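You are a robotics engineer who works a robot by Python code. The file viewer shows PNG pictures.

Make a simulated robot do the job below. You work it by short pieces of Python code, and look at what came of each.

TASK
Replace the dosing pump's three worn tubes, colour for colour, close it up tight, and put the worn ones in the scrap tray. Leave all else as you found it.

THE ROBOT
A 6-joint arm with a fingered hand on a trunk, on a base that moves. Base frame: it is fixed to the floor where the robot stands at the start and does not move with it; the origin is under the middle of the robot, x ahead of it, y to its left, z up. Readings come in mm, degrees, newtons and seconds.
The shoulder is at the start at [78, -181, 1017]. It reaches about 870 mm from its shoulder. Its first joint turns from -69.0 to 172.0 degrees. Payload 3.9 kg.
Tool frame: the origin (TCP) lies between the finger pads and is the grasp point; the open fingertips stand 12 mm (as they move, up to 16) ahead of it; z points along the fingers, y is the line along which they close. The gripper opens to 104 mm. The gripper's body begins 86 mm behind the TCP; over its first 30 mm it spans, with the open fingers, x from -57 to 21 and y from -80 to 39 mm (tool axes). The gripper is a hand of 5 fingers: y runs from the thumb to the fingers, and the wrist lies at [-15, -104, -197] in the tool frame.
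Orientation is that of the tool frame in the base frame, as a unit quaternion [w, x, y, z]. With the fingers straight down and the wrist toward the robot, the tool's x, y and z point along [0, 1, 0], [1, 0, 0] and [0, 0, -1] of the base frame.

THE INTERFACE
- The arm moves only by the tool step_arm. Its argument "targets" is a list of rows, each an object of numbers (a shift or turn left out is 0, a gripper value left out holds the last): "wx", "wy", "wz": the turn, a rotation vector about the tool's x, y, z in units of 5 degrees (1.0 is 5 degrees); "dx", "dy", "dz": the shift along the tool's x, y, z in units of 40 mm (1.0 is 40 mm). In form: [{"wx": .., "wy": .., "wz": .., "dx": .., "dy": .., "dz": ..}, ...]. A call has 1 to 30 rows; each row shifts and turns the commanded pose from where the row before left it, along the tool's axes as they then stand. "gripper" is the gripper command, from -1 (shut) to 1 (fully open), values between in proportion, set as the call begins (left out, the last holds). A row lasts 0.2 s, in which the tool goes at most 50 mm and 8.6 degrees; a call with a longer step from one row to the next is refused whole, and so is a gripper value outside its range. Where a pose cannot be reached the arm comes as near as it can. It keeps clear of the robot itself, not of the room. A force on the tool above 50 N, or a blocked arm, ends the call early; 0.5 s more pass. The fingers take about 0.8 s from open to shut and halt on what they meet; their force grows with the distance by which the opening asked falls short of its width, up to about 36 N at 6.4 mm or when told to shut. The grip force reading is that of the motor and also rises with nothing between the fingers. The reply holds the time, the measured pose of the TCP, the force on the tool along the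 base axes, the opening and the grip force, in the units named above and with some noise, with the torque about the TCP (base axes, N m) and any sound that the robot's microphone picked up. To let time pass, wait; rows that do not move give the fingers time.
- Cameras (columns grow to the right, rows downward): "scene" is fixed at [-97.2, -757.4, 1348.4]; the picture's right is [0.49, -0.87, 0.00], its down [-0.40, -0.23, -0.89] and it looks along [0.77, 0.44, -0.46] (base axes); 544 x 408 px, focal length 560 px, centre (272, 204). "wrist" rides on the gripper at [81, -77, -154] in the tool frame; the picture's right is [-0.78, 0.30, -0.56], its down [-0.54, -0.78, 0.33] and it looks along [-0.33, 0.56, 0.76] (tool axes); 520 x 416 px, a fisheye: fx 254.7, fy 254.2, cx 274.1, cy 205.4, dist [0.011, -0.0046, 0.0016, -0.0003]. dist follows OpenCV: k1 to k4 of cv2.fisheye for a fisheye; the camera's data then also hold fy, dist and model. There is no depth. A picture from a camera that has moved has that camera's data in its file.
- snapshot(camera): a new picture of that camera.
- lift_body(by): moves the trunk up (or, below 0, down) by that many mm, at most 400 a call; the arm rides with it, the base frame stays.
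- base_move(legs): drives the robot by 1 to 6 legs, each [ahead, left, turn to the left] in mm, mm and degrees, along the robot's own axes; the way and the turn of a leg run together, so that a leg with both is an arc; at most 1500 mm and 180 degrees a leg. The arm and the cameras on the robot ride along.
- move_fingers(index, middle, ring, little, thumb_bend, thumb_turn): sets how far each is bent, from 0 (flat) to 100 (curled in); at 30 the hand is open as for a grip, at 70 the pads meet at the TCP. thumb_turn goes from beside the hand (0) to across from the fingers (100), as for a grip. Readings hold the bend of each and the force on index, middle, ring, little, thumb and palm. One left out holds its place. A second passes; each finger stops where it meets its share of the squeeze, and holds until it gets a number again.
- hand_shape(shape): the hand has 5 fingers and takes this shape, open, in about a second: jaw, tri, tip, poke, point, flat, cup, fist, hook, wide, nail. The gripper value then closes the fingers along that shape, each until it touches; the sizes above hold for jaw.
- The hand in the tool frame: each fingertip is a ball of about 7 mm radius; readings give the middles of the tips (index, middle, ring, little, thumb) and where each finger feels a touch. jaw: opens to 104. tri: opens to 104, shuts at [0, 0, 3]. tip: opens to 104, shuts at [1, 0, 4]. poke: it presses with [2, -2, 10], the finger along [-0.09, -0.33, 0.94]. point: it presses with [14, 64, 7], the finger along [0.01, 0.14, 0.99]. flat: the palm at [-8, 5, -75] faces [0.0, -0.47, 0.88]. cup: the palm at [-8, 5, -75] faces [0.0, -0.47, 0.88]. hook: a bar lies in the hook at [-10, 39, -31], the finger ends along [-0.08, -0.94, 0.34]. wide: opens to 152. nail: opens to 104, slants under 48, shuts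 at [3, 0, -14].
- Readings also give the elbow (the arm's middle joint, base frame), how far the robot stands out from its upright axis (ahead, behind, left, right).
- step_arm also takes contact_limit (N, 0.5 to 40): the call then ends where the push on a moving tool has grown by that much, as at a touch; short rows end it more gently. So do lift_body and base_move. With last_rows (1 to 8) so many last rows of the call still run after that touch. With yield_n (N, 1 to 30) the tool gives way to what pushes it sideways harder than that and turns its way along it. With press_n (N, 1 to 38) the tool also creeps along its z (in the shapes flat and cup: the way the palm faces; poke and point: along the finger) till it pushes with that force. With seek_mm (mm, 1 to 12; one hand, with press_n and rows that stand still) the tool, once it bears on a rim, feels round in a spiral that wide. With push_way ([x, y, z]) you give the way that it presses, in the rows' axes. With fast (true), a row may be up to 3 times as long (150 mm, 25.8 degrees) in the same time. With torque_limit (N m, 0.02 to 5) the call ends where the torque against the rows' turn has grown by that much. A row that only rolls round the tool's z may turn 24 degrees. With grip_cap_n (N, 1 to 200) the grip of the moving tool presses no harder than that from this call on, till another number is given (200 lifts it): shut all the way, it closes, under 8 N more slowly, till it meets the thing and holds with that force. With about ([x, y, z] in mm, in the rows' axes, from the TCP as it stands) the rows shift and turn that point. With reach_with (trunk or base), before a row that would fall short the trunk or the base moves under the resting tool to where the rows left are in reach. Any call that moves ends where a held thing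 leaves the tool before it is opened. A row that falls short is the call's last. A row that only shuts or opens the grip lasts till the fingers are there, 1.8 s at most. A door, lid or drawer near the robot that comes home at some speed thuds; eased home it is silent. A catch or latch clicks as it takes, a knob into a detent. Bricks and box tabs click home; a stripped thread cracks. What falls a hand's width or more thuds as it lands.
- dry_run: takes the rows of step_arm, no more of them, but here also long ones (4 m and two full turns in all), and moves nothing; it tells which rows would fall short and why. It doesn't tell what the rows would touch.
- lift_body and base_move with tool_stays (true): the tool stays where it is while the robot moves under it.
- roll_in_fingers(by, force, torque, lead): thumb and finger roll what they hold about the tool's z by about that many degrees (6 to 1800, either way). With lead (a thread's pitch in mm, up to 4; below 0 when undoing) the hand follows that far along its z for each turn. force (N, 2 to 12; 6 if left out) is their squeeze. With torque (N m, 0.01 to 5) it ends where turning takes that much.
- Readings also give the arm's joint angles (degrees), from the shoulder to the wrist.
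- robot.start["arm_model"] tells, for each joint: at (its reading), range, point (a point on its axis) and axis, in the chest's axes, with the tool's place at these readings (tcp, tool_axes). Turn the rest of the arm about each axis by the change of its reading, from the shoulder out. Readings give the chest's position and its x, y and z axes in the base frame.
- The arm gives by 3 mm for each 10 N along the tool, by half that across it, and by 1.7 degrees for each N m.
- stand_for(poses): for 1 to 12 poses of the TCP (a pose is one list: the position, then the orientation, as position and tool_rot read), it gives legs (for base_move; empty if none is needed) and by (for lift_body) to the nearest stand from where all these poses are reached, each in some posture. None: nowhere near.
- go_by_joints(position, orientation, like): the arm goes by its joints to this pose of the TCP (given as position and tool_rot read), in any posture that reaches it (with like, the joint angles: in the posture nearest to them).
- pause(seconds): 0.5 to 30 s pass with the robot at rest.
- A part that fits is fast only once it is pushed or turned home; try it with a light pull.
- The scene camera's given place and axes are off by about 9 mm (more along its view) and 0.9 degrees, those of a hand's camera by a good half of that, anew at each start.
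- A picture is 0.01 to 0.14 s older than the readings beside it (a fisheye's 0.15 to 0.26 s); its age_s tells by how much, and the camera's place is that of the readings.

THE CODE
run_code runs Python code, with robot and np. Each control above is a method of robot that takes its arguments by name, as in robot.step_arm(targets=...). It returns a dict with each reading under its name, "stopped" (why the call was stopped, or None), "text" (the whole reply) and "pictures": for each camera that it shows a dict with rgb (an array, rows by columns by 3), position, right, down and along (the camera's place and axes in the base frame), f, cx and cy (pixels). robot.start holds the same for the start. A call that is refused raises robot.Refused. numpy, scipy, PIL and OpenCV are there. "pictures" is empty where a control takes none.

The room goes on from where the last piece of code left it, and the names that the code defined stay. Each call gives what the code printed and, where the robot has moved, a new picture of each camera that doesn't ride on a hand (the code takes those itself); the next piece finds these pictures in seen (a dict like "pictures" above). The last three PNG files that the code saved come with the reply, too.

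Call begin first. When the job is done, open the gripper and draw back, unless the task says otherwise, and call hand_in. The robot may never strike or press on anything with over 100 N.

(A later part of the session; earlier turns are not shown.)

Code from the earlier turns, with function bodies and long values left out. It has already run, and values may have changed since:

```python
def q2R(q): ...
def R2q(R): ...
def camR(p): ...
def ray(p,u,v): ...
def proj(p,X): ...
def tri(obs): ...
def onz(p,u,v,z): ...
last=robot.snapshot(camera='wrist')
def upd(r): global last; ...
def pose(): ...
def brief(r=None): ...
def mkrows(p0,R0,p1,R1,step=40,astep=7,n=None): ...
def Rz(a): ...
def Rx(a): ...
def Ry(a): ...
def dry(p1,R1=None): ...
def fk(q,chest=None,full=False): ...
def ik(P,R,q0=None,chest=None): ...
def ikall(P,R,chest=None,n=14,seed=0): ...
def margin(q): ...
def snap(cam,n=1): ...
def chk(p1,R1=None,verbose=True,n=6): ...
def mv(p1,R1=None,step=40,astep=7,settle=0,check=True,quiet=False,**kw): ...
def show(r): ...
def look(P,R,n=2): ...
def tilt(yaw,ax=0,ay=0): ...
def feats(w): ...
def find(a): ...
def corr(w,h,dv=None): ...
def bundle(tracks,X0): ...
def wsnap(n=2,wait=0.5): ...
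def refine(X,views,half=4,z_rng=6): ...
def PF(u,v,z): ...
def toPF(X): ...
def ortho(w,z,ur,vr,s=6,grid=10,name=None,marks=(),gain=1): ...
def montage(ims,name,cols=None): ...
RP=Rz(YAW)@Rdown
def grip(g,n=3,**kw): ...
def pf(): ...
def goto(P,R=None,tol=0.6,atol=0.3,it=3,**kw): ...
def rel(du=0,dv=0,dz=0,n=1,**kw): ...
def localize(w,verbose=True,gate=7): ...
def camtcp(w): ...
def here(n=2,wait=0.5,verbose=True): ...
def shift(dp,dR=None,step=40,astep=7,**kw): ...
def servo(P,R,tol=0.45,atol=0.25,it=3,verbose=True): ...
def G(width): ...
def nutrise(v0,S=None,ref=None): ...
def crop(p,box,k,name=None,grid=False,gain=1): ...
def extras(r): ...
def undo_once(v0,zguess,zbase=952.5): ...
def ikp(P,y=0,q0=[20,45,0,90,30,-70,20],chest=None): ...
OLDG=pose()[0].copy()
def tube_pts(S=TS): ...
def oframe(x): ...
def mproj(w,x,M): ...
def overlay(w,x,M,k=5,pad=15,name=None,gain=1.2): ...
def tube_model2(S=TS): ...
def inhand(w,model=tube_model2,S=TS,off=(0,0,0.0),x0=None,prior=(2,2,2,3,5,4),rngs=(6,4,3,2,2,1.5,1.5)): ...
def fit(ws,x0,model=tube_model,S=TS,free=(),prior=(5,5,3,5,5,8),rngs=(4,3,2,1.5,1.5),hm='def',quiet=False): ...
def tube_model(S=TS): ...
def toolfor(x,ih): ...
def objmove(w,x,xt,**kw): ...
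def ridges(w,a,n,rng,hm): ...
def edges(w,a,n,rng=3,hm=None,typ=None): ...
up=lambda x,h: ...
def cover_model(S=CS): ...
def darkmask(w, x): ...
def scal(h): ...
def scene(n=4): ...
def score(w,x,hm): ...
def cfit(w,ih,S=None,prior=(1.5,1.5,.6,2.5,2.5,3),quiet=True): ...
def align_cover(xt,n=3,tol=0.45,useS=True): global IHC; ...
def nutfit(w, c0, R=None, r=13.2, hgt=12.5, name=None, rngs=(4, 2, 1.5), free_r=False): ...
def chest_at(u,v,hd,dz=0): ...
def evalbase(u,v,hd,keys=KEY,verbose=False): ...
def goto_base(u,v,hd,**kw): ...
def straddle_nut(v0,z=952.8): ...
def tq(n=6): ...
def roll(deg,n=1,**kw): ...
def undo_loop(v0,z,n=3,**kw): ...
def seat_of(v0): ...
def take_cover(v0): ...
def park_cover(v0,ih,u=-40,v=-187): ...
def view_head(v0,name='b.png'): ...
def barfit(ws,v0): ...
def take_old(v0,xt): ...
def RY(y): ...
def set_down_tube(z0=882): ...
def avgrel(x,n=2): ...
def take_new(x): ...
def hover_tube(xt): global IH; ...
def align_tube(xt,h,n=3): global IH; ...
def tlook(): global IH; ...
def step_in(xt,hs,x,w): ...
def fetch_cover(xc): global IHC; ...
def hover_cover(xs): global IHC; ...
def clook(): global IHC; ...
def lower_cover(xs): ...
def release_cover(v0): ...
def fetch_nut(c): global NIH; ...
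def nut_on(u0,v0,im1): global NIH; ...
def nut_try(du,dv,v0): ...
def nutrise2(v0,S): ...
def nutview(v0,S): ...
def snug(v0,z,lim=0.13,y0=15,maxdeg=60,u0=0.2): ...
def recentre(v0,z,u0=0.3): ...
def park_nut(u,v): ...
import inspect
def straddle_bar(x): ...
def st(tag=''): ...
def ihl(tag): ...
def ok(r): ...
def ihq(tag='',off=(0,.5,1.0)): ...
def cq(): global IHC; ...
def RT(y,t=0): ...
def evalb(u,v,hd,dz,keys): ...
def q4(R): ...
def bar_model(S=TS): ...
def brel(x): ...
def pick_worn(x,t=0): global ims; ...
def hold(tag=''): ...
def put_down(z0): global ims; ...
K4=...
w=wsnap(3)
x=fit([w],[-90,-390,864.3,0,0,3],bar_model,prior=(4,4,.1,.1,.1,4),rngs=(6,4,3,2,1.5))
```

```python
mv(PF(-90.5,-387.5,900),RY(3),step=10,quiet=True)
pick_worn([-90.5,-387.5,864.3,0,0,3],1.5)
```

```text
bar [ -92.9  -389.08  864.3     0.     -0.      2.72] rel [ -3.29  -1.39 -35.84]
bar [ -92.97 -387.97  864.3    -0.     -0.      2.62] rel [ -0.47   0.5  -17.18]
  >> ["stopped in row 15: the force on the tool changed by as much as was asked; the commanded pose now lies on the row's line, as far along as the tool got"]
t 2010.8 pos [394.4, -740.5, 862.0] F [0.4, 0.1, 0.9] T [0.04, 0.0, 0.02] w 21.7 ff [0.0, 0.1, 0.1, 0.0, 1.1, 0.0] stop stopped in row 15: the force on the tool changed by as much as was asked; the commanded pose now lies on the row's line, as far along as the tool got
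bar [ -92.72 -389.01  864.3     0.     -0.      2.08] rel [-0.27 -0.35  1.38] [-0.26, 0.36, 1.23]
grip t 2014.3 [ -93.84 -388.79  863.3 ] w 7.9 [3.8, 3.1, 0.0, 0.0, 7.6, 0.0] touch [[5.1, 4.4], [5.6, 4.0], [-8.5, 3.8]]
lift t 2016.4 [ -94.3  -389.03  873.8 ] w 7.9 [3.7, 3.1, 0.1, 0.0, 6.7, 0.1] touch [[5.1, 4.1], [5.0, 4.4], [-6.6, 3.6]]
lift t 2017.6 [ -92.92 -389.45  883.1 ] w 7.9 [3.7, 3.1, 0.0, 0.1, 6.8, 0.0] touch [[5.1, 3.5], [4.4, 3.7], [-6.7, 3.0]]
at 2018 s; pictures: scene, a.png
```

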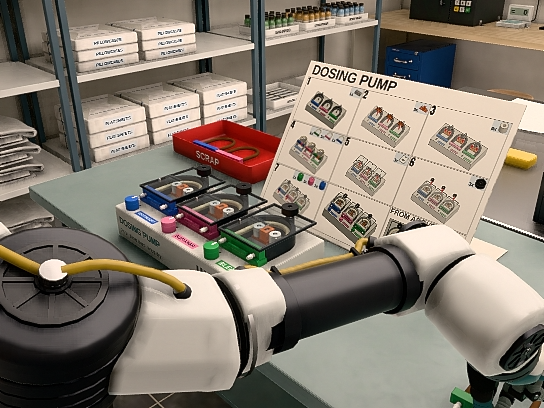

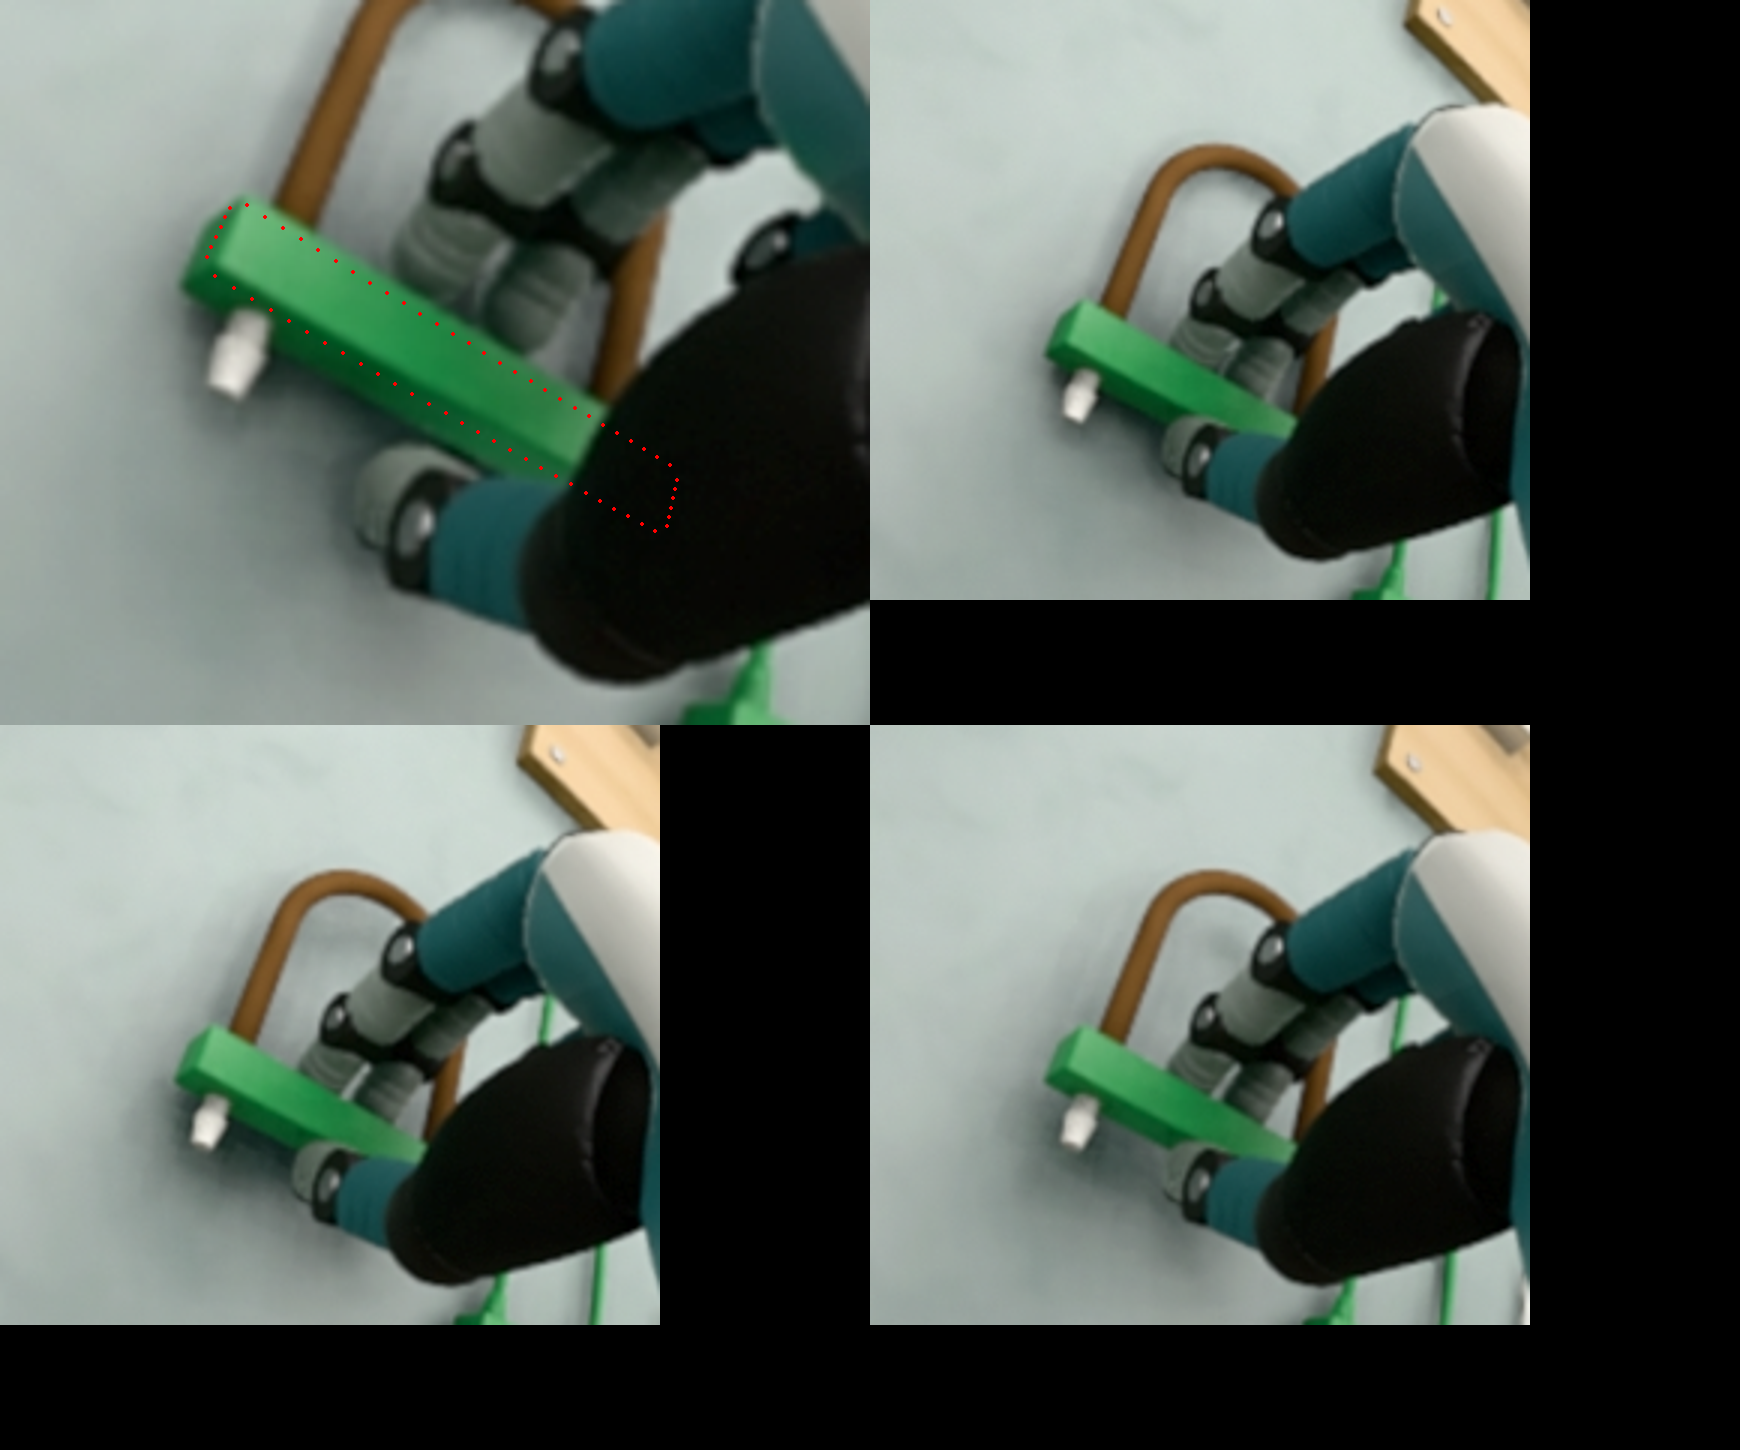

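```python
ims=[]
ok(mv(PF(-45,-200,890),RT(0,1.5),step=12,astep=3.5,quiet=True)); hold()
ok(mv(PF(-35,-170,985),RT(0,1.5),step=10,astep=3.5,quiet=True)); hold()
ok(mv(PF(-40,190,988),RT(5,1.5),step=14,astep=3.5,quiet=True)); hold()
montage(ims,'a.png'); print(last['joint angles'])
```

```text
>> ['stopped in row 6: the held thing left the tool; the commanded pose is now the measured one']
Traceback (most recent call last):
  File "code155", line 2, in <module>
    ok(mv(PF(-45,-200,890),RT(0,1.5),step=12,astep=3.5,quiet=True)); hold()
    ~~^^^^^^^^^^^^^^^^^^^^^^^^^^^^^^^^^^^^^^^^^^^^^^^^^^^^^^^^^^^^^
  File "code120", line 3, in ok
    assert not r['stopped'], r['stopped']
           ^^^^^^^^^^^^^^^^
AssertionError: stopped in row 6: the held thing left the tool; the commanded pose is now the measured one
at 2019 s; pictures: scene
```

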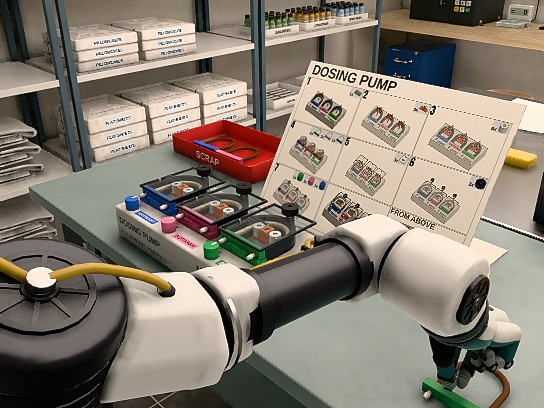

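```python
print(last['text']); print(pf())
w0=wsnap(2)
grip(G(22),3); shift(np.array([0,0,35.]),step=8)
w=wsnap(3)
montage([crop(w0,(100,80,420,400),3),ortho(w,860,(-190,60),(-520,-250),3.3,grid=20)],'a.png')
```

```text
time: 2019.1
position: [419.9, -696.1, 883.9]
tool_rot: [0.01, 0.791, 0.612, 0.009]
force: [-0.1, 0.3, -1.1]
torque: [0.02, 0.0, -0.02]
gripper_width: 0.3
finger_force: 2.9
shape: tri
bend: [70.0, 71.0, 95.0, 96.0, 71.0, 100.0]
finger forces: [0.0, 0.1, 0.0, 0.1, 0.1, 0.0]
fingertips: [[8.3, 4.0, 3.2], [-9.1, 3.6, 4.7], [-25.5, -6.6, -55.7], [-35.8, -7.8, -61.6], [0.3, -7.4, 2.9]]
joint angles: [-1.2, 69.6, 0.0, 73.9, 72.9, -43.1, -3.2]
elbow: [51.7, -506.3, 1135.5]
joints allow a turn about the tool's z of: [120.0, -30.0]
trunk travel left (down, up): [-358.0, 99.0]
robot x, y, heading: [20.2, -14.1, -1.5]
stands out: [459.0, 323.0, 285.0, 738.0]
chest position: [-2.5, -19.1, 1254.7]
chest axes: [[0.9993, -0.0262, -0.0275], [0.0263, 0.9996, 0.0049], [0.0273, -0.0056, 0.9996]]
stopped in row 6: the held thing left the tool; the commanded pose is now the measured one
(array([ -80.92, -338.26,  883.9 ]), array([ 0.14, -1.54,  1.91]))
at 2023 s; pictures: scene, a.png
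```

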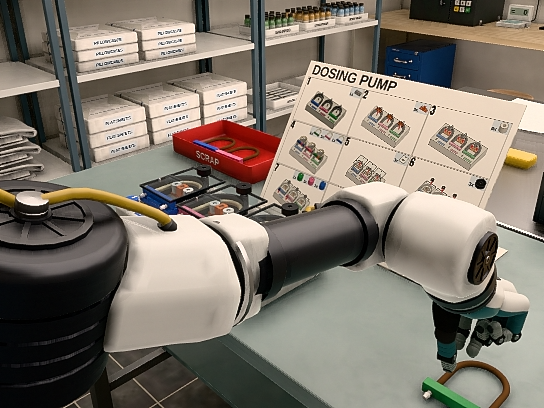

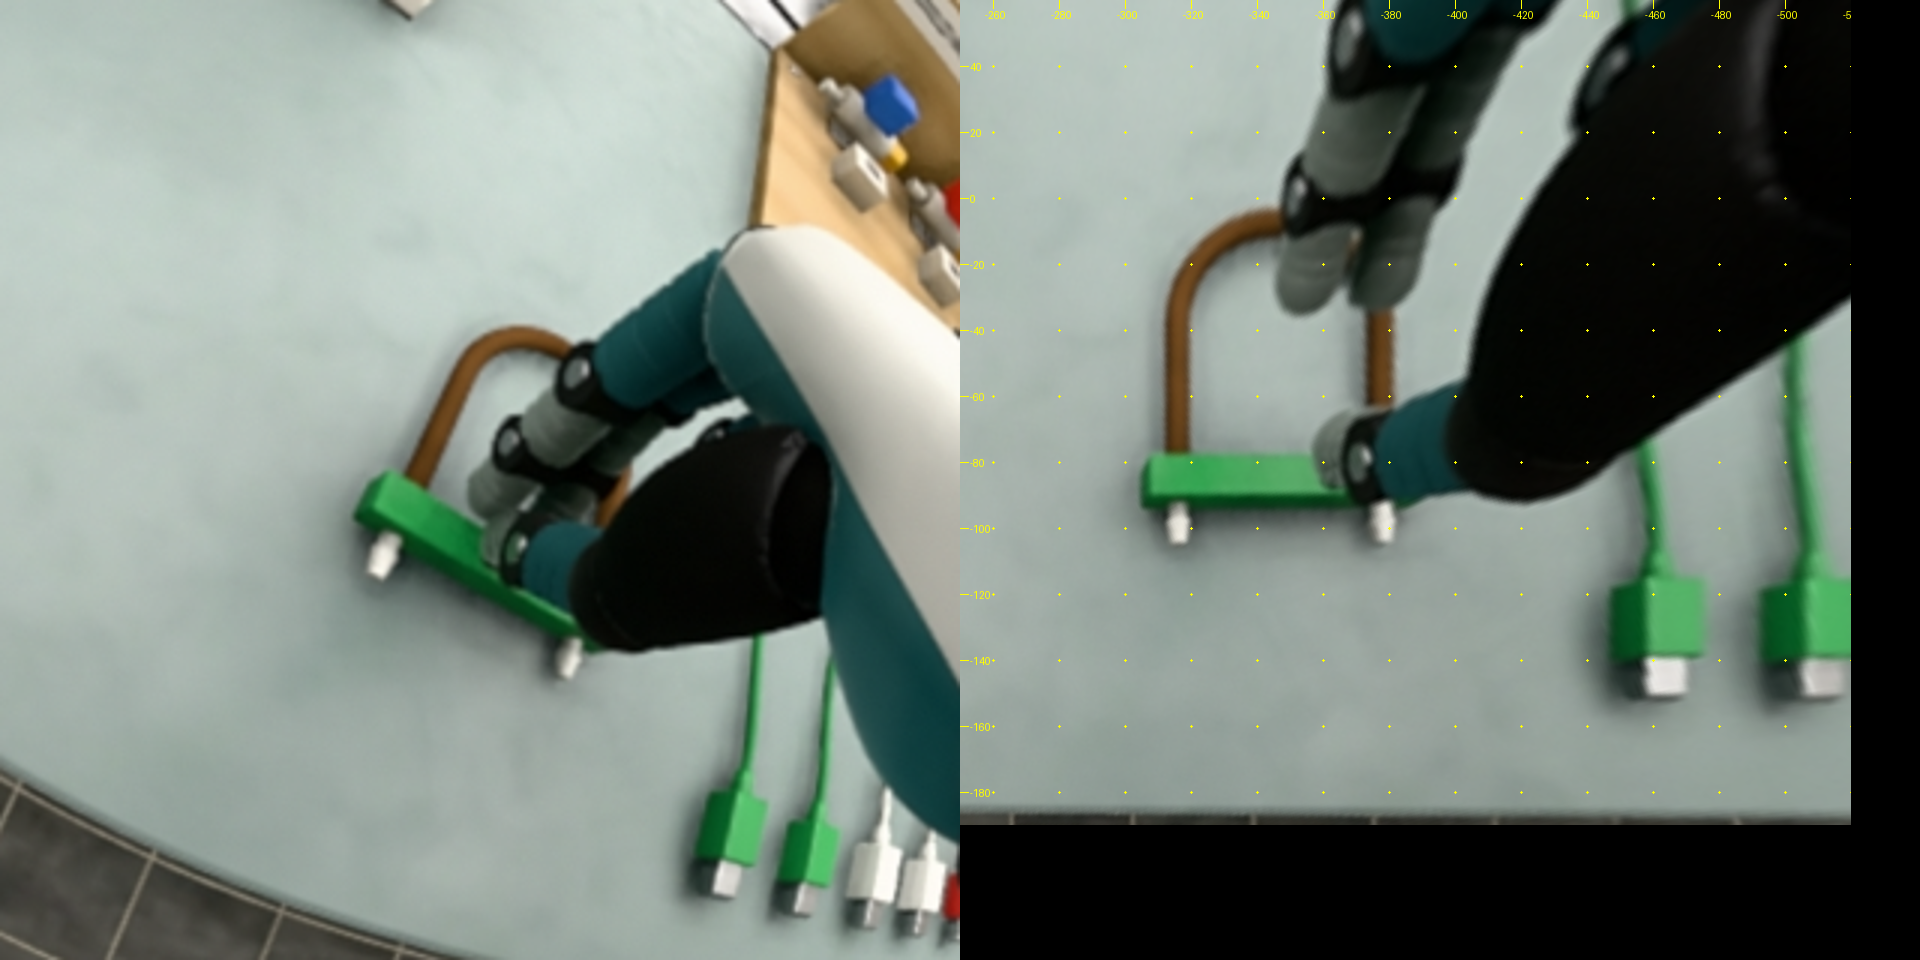

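```python
exec(inspect.getsource(pick_worn).replace('grip_cap_n=7','grip_cap_n=5').replace('def pick_worn','def pick_worn5'))
mv(PF(-86,-347,900),RY(0),step=8,quiet=True)
pick_worn5([-86,-347,864.3,0,0,0],1.5)
ims=ims[1:]
ok(mv(PF(-60,-275,884),RT(0,1.5),step=8,astep=3.5,quiet=True)); hold()
ok(mv(PF(-35,-190,884),RT(0,1.5),step=10,astep=3.5,quiet=True)); hold()
montage(ims,'a.png',cols=3)
```

```text
bar [ -87.28 -347.86  864.3     0.     -0.     -0.21] rel [ -1.25  -3.38 -35.51]
bar [ -87.81 -349.77  864.3     0.     -0.     -0.65] rel [ -0.43  -0.47 -18.66]
  >> ["stopped in row 16: the force on the tool changed by as much as was asked; the commanded pose now lies on the row's line, as far along as the tool got"]
t 2031.8 pos [410.5, -704.9, 863.1] F [-0.2, 0.8, 1.5] T [0.03, 0.0, 0.01] w 22.3 ff [0.1, 0.1, 0.0, 0.0, 0.6, 0.1] stop stopped in row 16: the force on the tool changed by as much as was asked; the commanded pose now lies on the row's line, as far along as the tool got
bar [ -88.01 -348.46  864.3     0.     -0.     -1.07] rel [-0.2   0.2   1.44] [-0.02, -0.19, 1.07]
grip t 2035.0 [ -87.35 -349.34  863.1 ] w 7.8 [2.7, 2.1, 0.0, 0.1, 5.6, 0.0] touch [[4.9, 3.7], [4.9, 3.3], [-8.8, 4.2]]
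lift t 2037.1 [ -87.14 -349.69  873.5 ] w 7.8 [2.6, 2.1, 0.0, 0.0, 4.8, 0.0] touch [[5.2, 3.8], [5.0, 4.1], [-8.2, 3.2]]
lift t 2038.3 [ -87.03 -348.3   881.2 ] w 7.8 [2.5, 2.1, 0.1, 0.0, 4.7, 0.0] touch [[5.2, 4.2], [4.4, 4.2], [-8.4, 2.4]]
 t 2041.9 [ -61.31 -276.16  885.5 ] w 8.3 [3.0, 2.1, 0.1, 0.0, 5.2, 0.0] touch [[4.0, 4.1], [5.1, 3.2], [-7.6, 3.2]]
 t 2044.8 [ -35.07 -191.99  883.8 ] w 8.3 [3.1, 2.1, 0.0, 0.1, 5.1, 0.0] touch [[4.0, 3.9], [5.2, 4.3], [-7.4, 3.4]]
at 2045 s; pictures: scene, a.png
```

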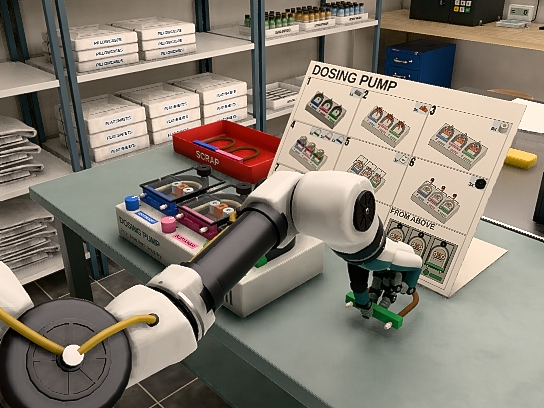

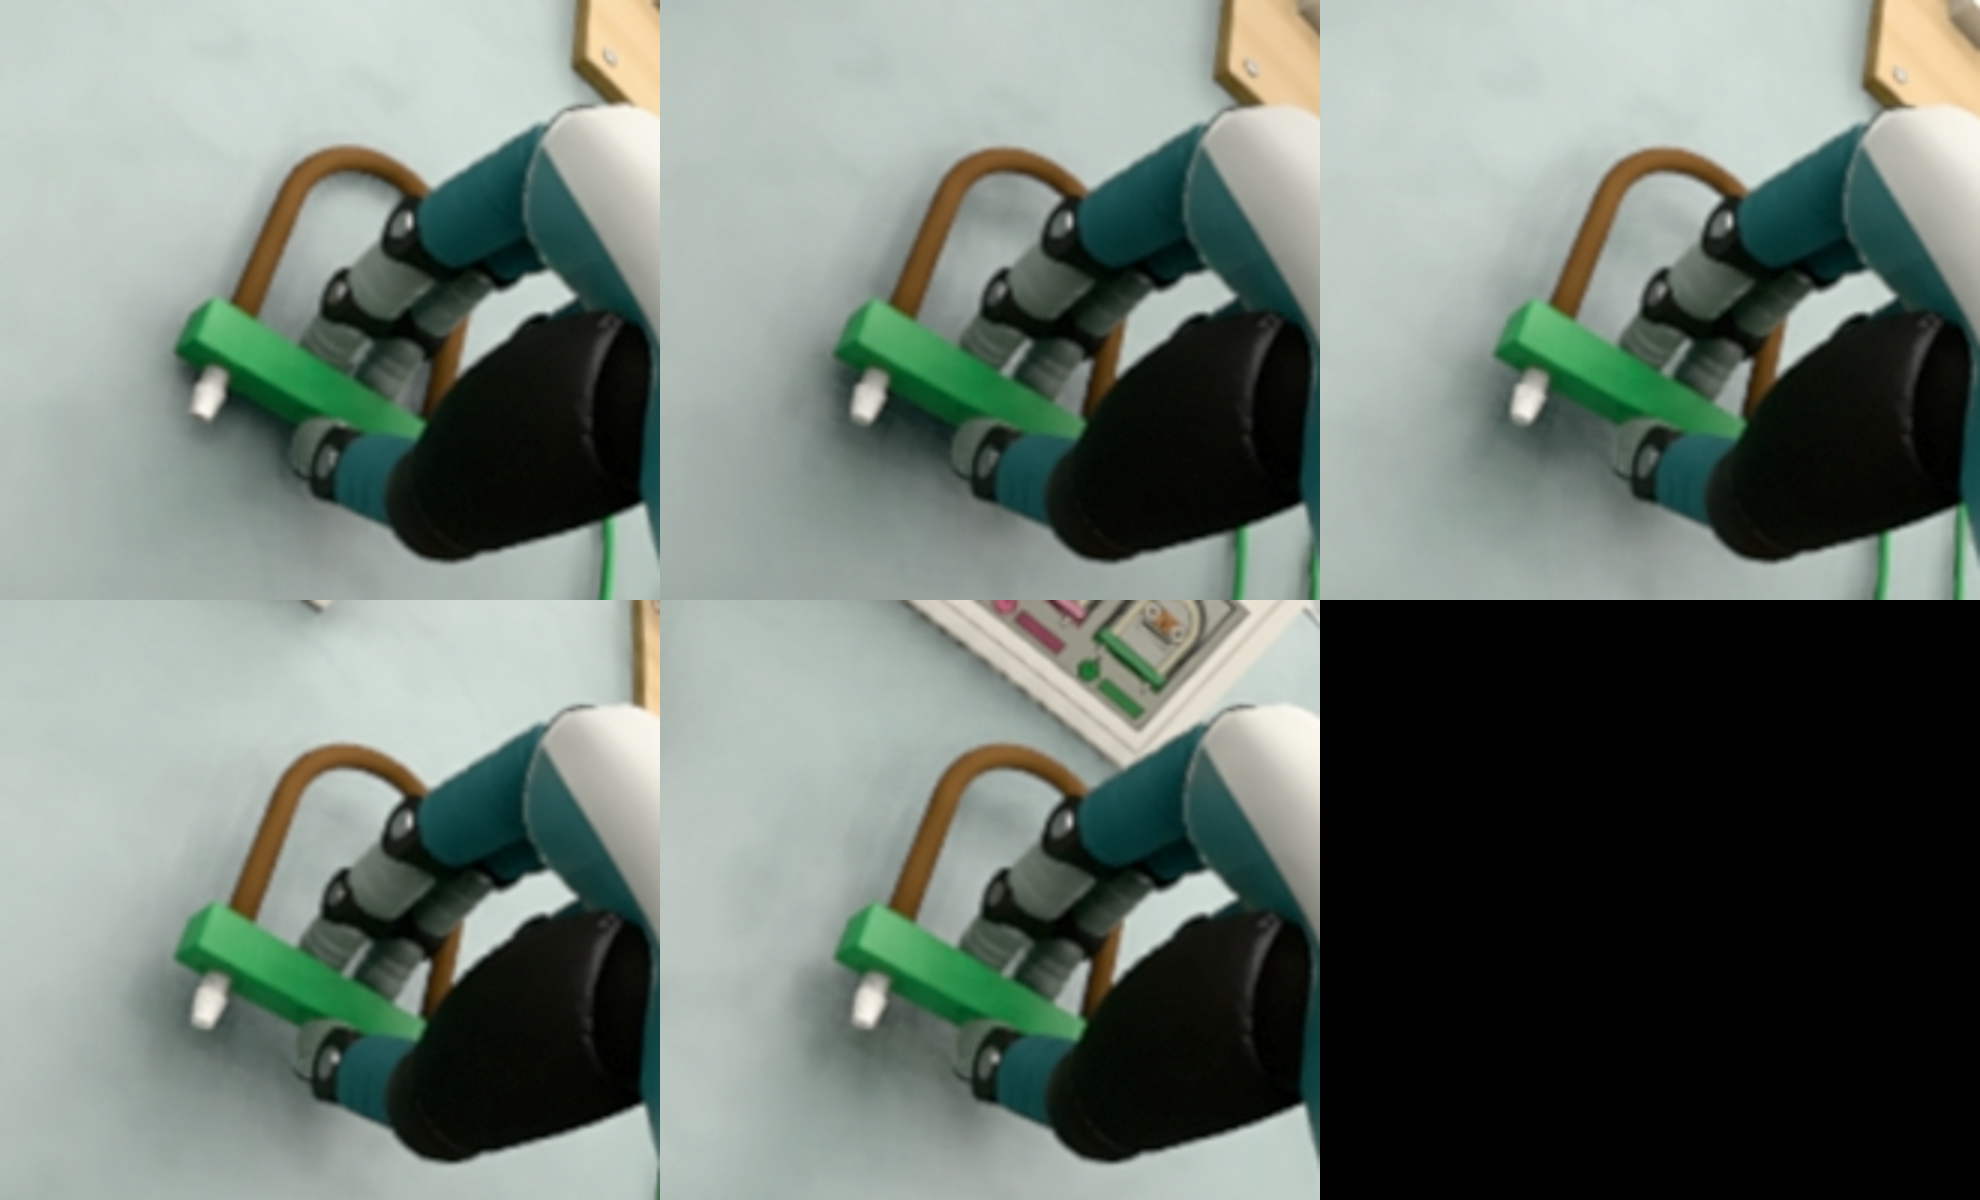

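```python
ims=[]
ok(mv(PF(-25,-150,982),RT(0,1.5),step=10,astep=3.5,quiet=True)); hold()
ok(mv(PF(-25,20,984),RT(2,1.5),step=11,astep=3.5,quiet=True)); hold()
ok(mv(PF(-25,200,984),RT(8,1.5),step=11,astep=3.5,quiet=True)); hold()
montage(ims,'a.png'); print(last['joint angles'])
print(evalb(-657,203,15,0,[((-25,260,984),10,1.5),((-25,330,984),20,1.5),((-25,345,900),25,1.5),((-25,345,984),35,1.5),((-25,345,885),35,1.5)]))
```

```text
t 2048.0 [ -24.34 -148.16  982.4 ] w 8.3 [2.9, 2.2, 0.1, 0.0, 5.1, 0.0] touch [[4.0, 3.9], [5.0, 3.8], [-7.5, 2.9]]
 t 2052.1 [-26.04  19.32 984.4 ] w 8.0 [2.6, 2.6, 0.1, 0.0, 5.0, 0.0] touch [[5.2, 4.5], [5.0, 3.2], [-6.9, 3.4]]
 t 2056.4 [-25.51 200.8  980.3 ] w 8.0 [2.6, 2.5, 0.0, 0.0, 5.2, 0.1] touch [[5.3, 3.8], [5.7, 4.2], [-6.8, 2.2]]
[39.5, -12.2, 0.0, 88.5, -16.8, -88.2, 5.6]
[(4, 82), (-3, 73), (1, 65), (2, 72), (3, 64)]
at 2056 s; pictures: scene, a.png
```

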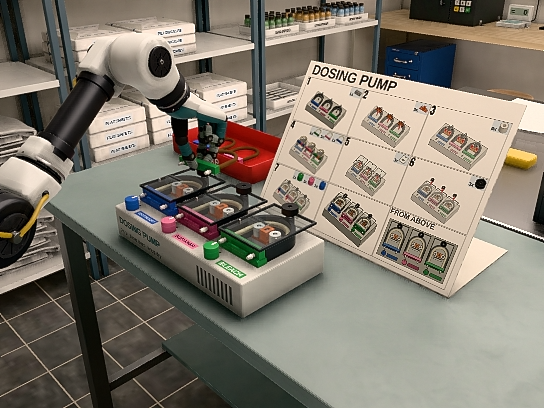

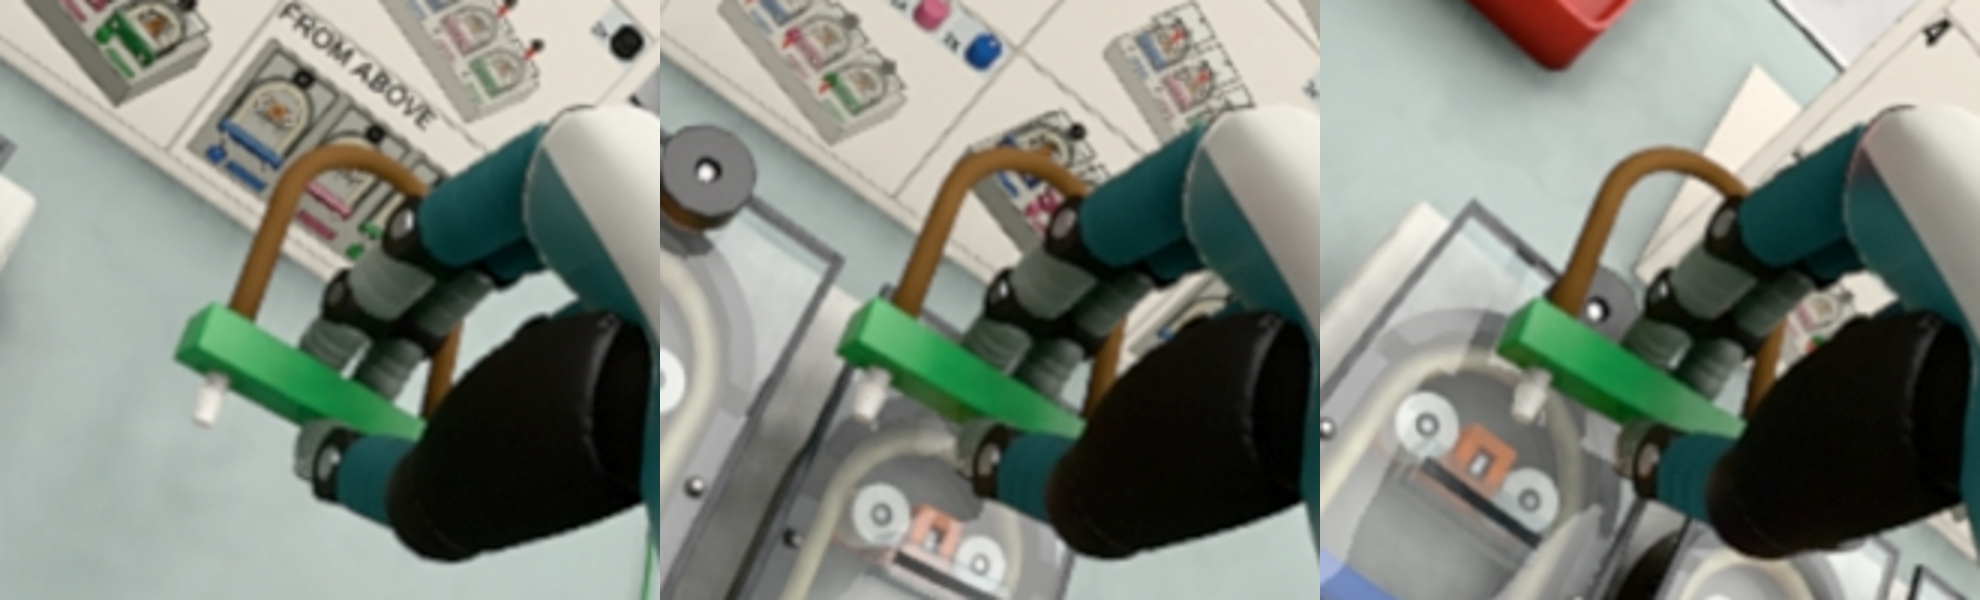

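```python
ims=[]
goto_base(-620,370,15.0); hold()
p=pf()[0]; assert p[1]>350
ok(mv(PF(0,372,892),RT(5,1.5),step=10,astep=3.5,quiet=True)); hold()
goto_base(-572,425,22); hold()
montage(ims,'a.png'); print(pf(),last['joint angles'])
```

```text
t 2058.5 pos [710.2, -40.9, 980.5] F [-0.3, 0.2, -0.1] T [-0.02, 0.02, -0.01] w 7.7 ff [2.3, 2.5, 0.1, 0.0, 4.9, 0.1] stop None
base at [-618.69  368.9     0.  ] 15.049999999999999
 t 2059.1 [ 11.95 372.33 980.3 ] w 7.7 [2.3, 2.5, 0.0, 0.0, 4.9, 0.0] touch [[5.0, 3.1], [5.0, 3.4], [-7.7, 2.9]]
 t 2061.9 [ -0.04 371.29 890.8 ] w 7.5 [2.8, 2.3, 0.1, 0.0, 5.0, 0.0] touch [[4.9, 4.0], [6.6, 3.7], [-7.0, 3.2]]
t 2064.0 pos [778.1, 76.3, 890.6] F [-0.5, 0.2, 0.5] T [0.01, -0.02, 0.0] w 7.5 ff [2.7, 2.3, 0.0, 0.1, 5.0, 0.0] stop None
base at [-568.89  429.07    0.  ] 21.95
 t 2064.6 [ 43.56 503.65 890.8 ] w 7.5 [2.7, 2.3, 0.1, 0.0, 5.0, 0.0] touch [[4.8, 3.7], [6.0, 3.9], [-7.2, 2.3]]
(array([ 43.56, 503.65, 890.8 ]), array([ 0.28, -1.35, 11.83])) [30.3, -12.8, 0.0, 84.9, -19.5, -75.9, 10.8]
at 2065 s; pictures: scene, a.png
```

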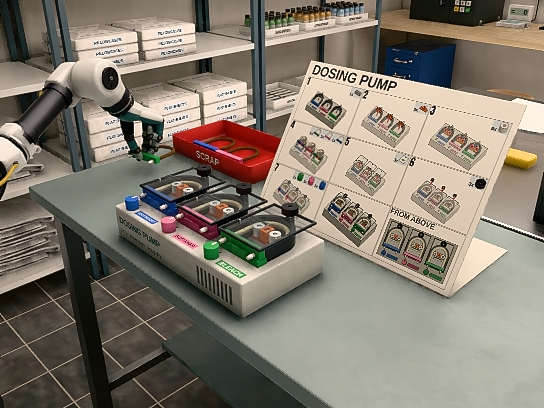

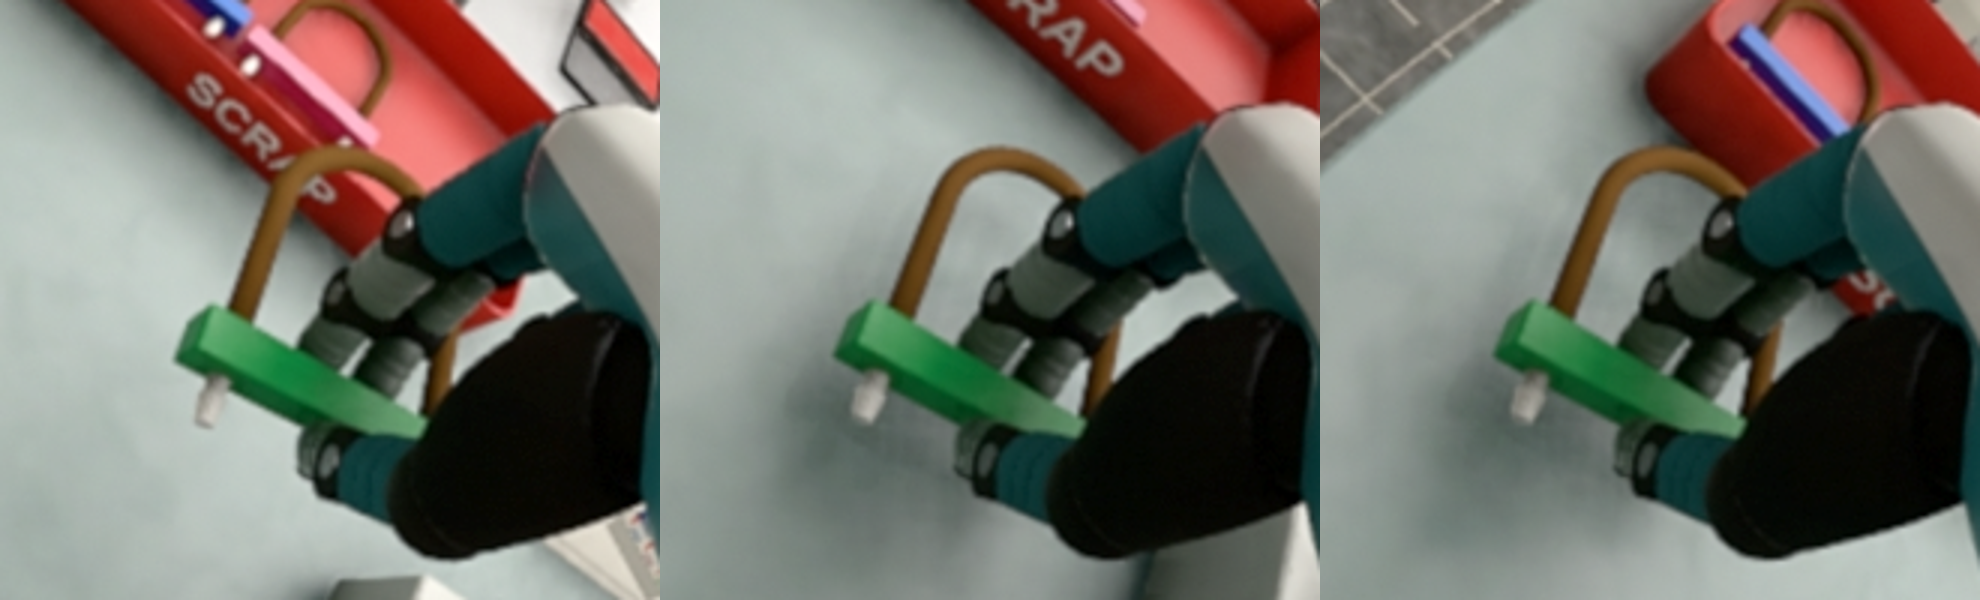

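```python
ims=[]
ok(mv(PF(50,420,933),RT(0,1.5),step=10,astep=3.5,quiet=True)); hold()
ok(mv(PF(215,323,933),RT(0,1.5),step=11,astep=3.5,quiet=True)); w=hold()
montage([ortho(w,865,(140,350),(250,470),4,grid=20),ortho(w,931,(140,350),(250,470),4,grid=20)],'b.png'); print(last['joint angles'])
```

```text
t 2067.4 [ 49.12 417.71 933.3 ] w 7.5 [2.8, 2.3, 0.0, 0.0, 5.0, 0.0] touch [[4.9, 4.5], [5.8, 4.7], [-6.7, 2.8]]
 t 2072.1 [216.75 326.02 931.9 ] w 7.5 [2.6, 2.2, 0.1, 0.0, 5.1, 0.0] touch [[4.8, 4.0], [5.6, 4.6], [-7.6, 2.6]]
[54.3, 12.5, 0.0, 49.5, -1.8, -64.9, 14.9]
at 2072 s; pictures: scene, b.png
```

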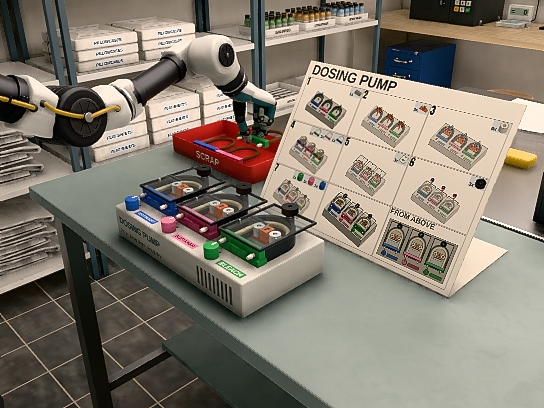

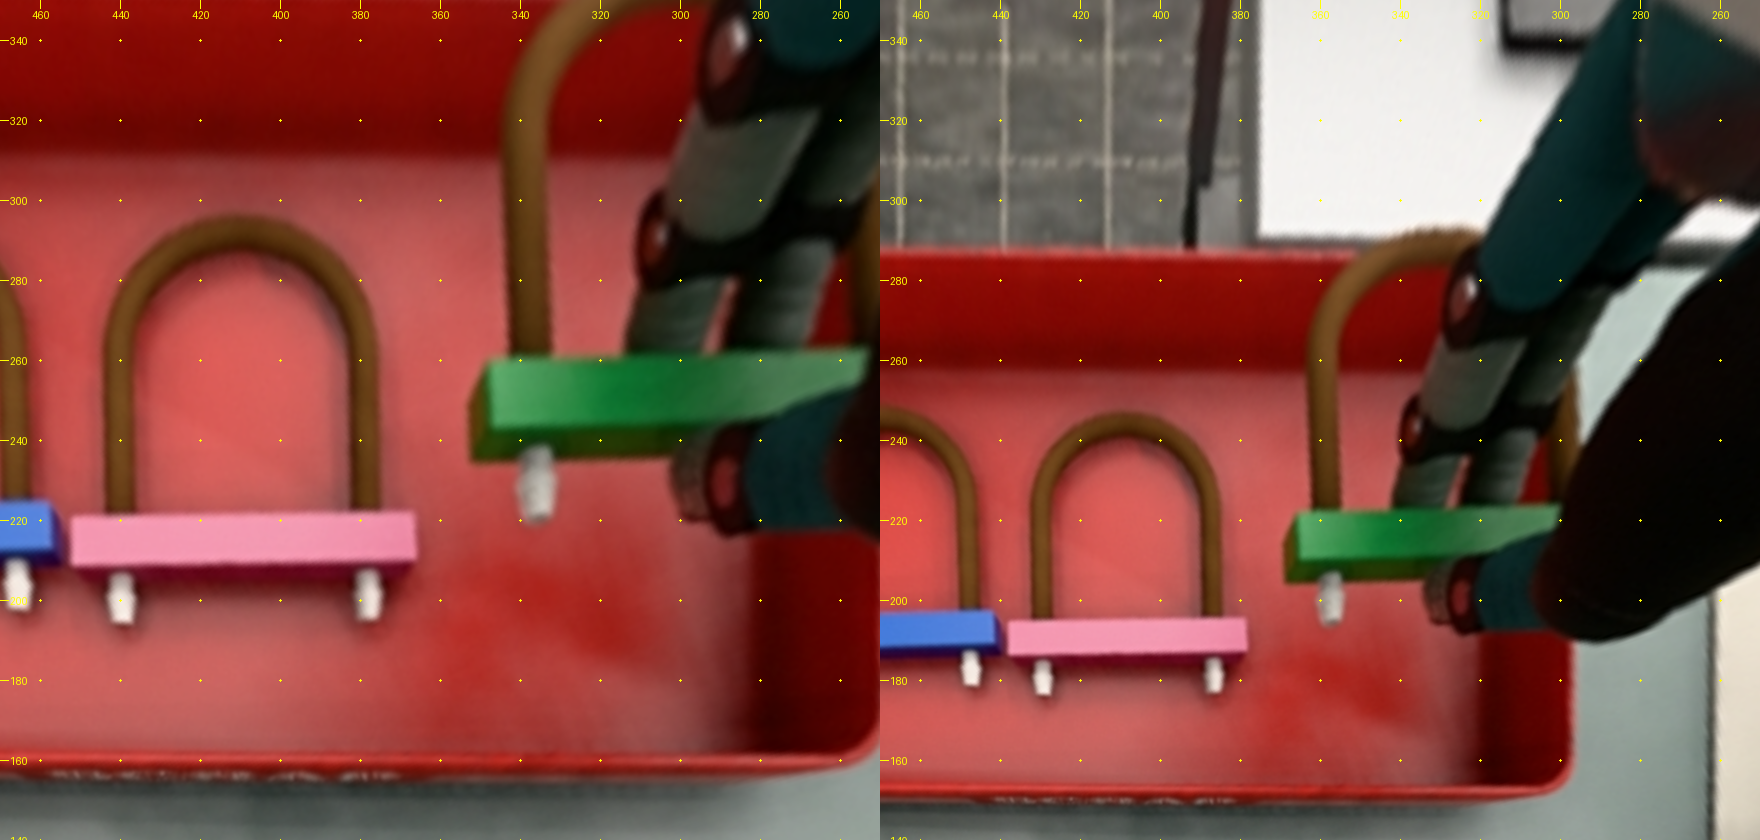

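```python
rel(12.,-1.5,0)
w=put_down(pose()[0][2])
montage([ortho(w,860,(140,350),(250,570),4,grid=20)],'b.png')
```

```text
t 2076.9 pos [903.6, -149.4, 878.6] F [0.7, 1.0, -0.8] T [-0.03, -0.04, 0.0] w 10.1 ff [3.0, 2.2, 0.0, 0.0, 5.1, 0.0] stop None
in t 2077.4 [228.19 322.94 878.5 ] w 10.1 [2.6, 2.1, 0.1, 0.1, 4.8, 0.0] touch [[5.7, 3.1], [4.3, 2.6], [-6.8, 3.6]]
  >> ["stopped in row 11: the force on the tool changed by as much as was asked; the commanded pose now lies on the row's line, as far along as the tool got"]
t 2080.1 pos [904.7, -148.8, 866.1] F [0.8, -0.2, 0.6] T [0.05, -0.01, 0.01] w 10.6 ff [2.6, 2.3, 0.0, 0.0, 5.8, 0.0] stop stopped in row 11: the force on the tool changed by as much as was asked; the commanded pose now lies on the row's line, as far along as the tool got
down t 2080.6 [228.98 323.8  866.2 ] w 10.5 [2.6, 2.3, 0.0, 0.0, 6.3, 0.0] touch [[4.7, 3.8], [5.6, 2.3], [-9.4, 4.0]]
at 2085 s; pictures: scene, a.png, b.png
```

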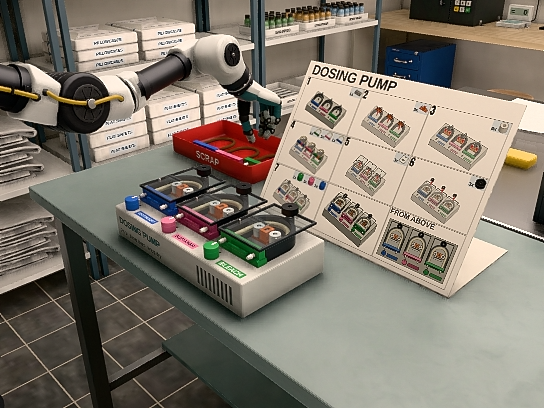

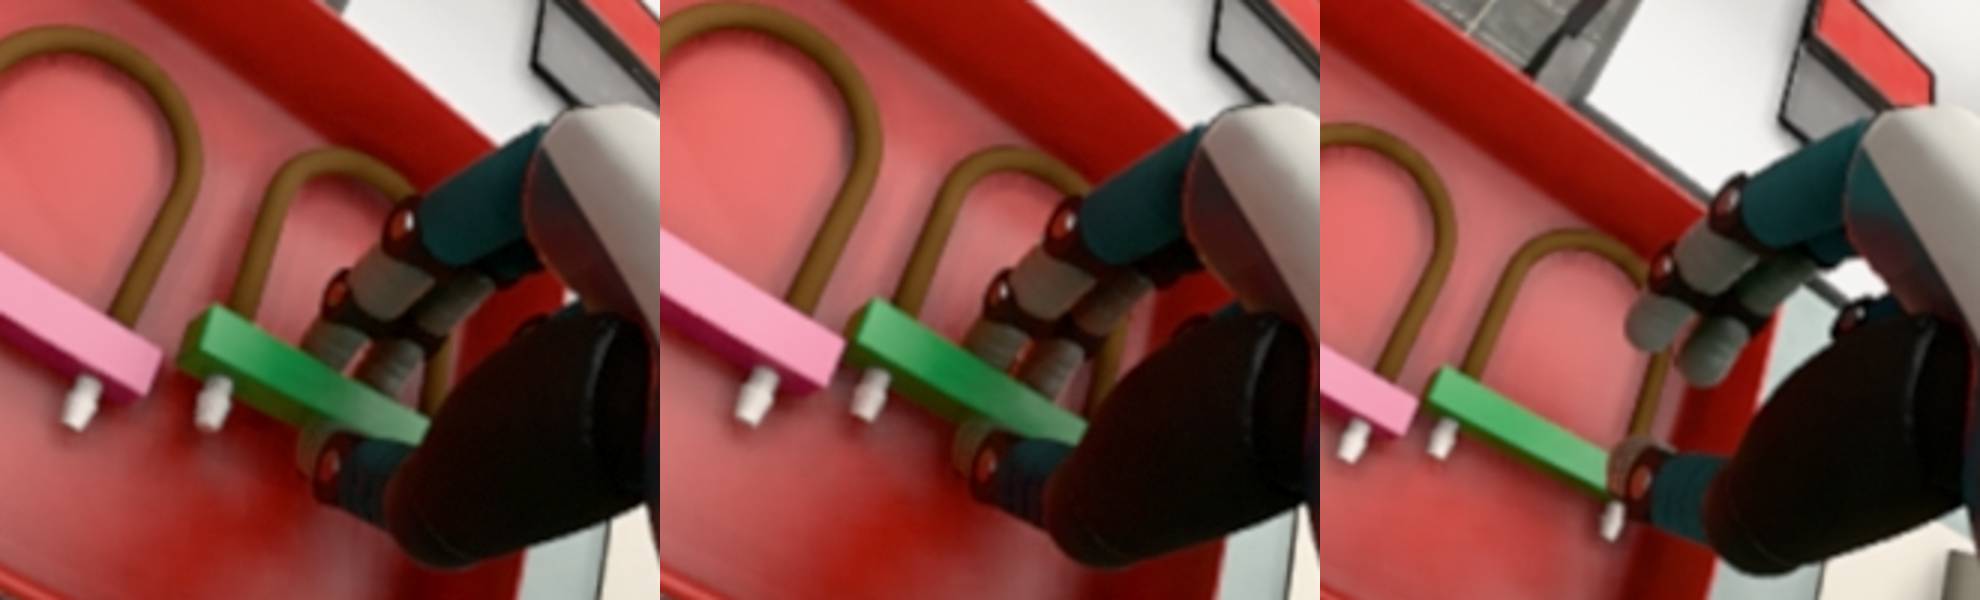

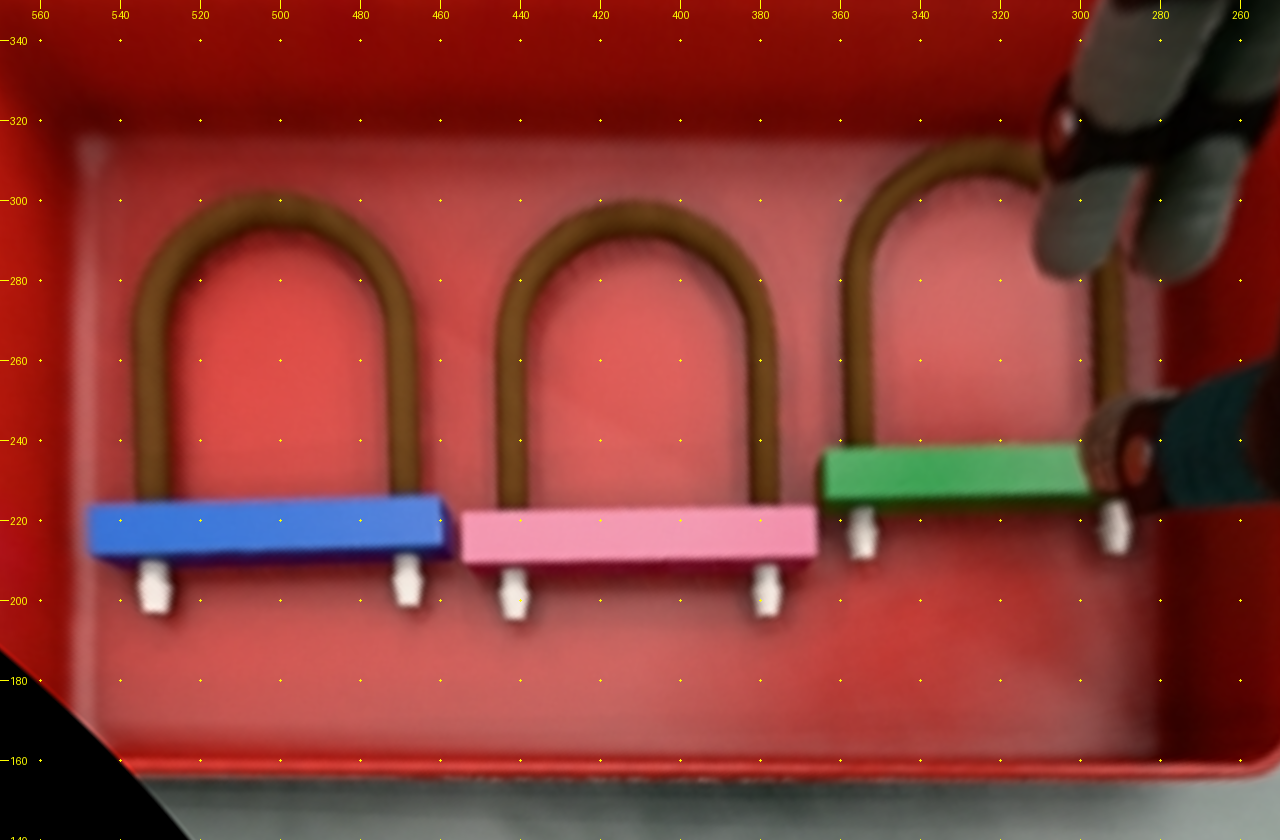

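```python
mv(PF(190,340,1000),RP,step=15,quiet=True); mv(PF(40,340,1005),RP,step=25,quiet=True)
goto_base(-660,250,15)
print(pf())
ims=[]
for v0 in (220,110,0):
    mv(PF(0,v0-75,1000),RP,step=25,quiet=True); A=here(3)
    ims.append(ortho(A,937,(-160,20),(v0-57,v0+57),5,grid=0,gain=1.2))
montage(ims,'a.png')
```

```text
t 2092.0 pos [550.6, -291.6, 1006.6] F [-0.7, -0.1, -0.4] T [-0.01, -0.02, -0.01] w 19.4 ff [0.1, 0.0, 0.0, 0.0, 0.0, 0.0] stop None
base at [-666.17  249.67    0.  ] 15.35
(array([ -70.12,   86.69, 1006.6 ]), array([-0.05, -0.25, -6.96]))
seen [  0.83 146.81 999.03] [-0.12 -0.1   0.07] read [  1.57 147.59 998.7 ] meanF [-0.11, -0.09, 0.25]
seen [   0.92   36.32 1001.46] [-0.09 -0.14  0.08] read [  -0.26   36.21 1000.7 ] meanF [-0.04, -0.29, -0.04]
seen [  -0.84  -76.84 1000.24] [0.36 0.26 0.12] read [ -2.5  -77.69 999.9 ] meanF [-0.02, 0.17, 0.37]
at 2098 s; pictures: scene, a.png
```

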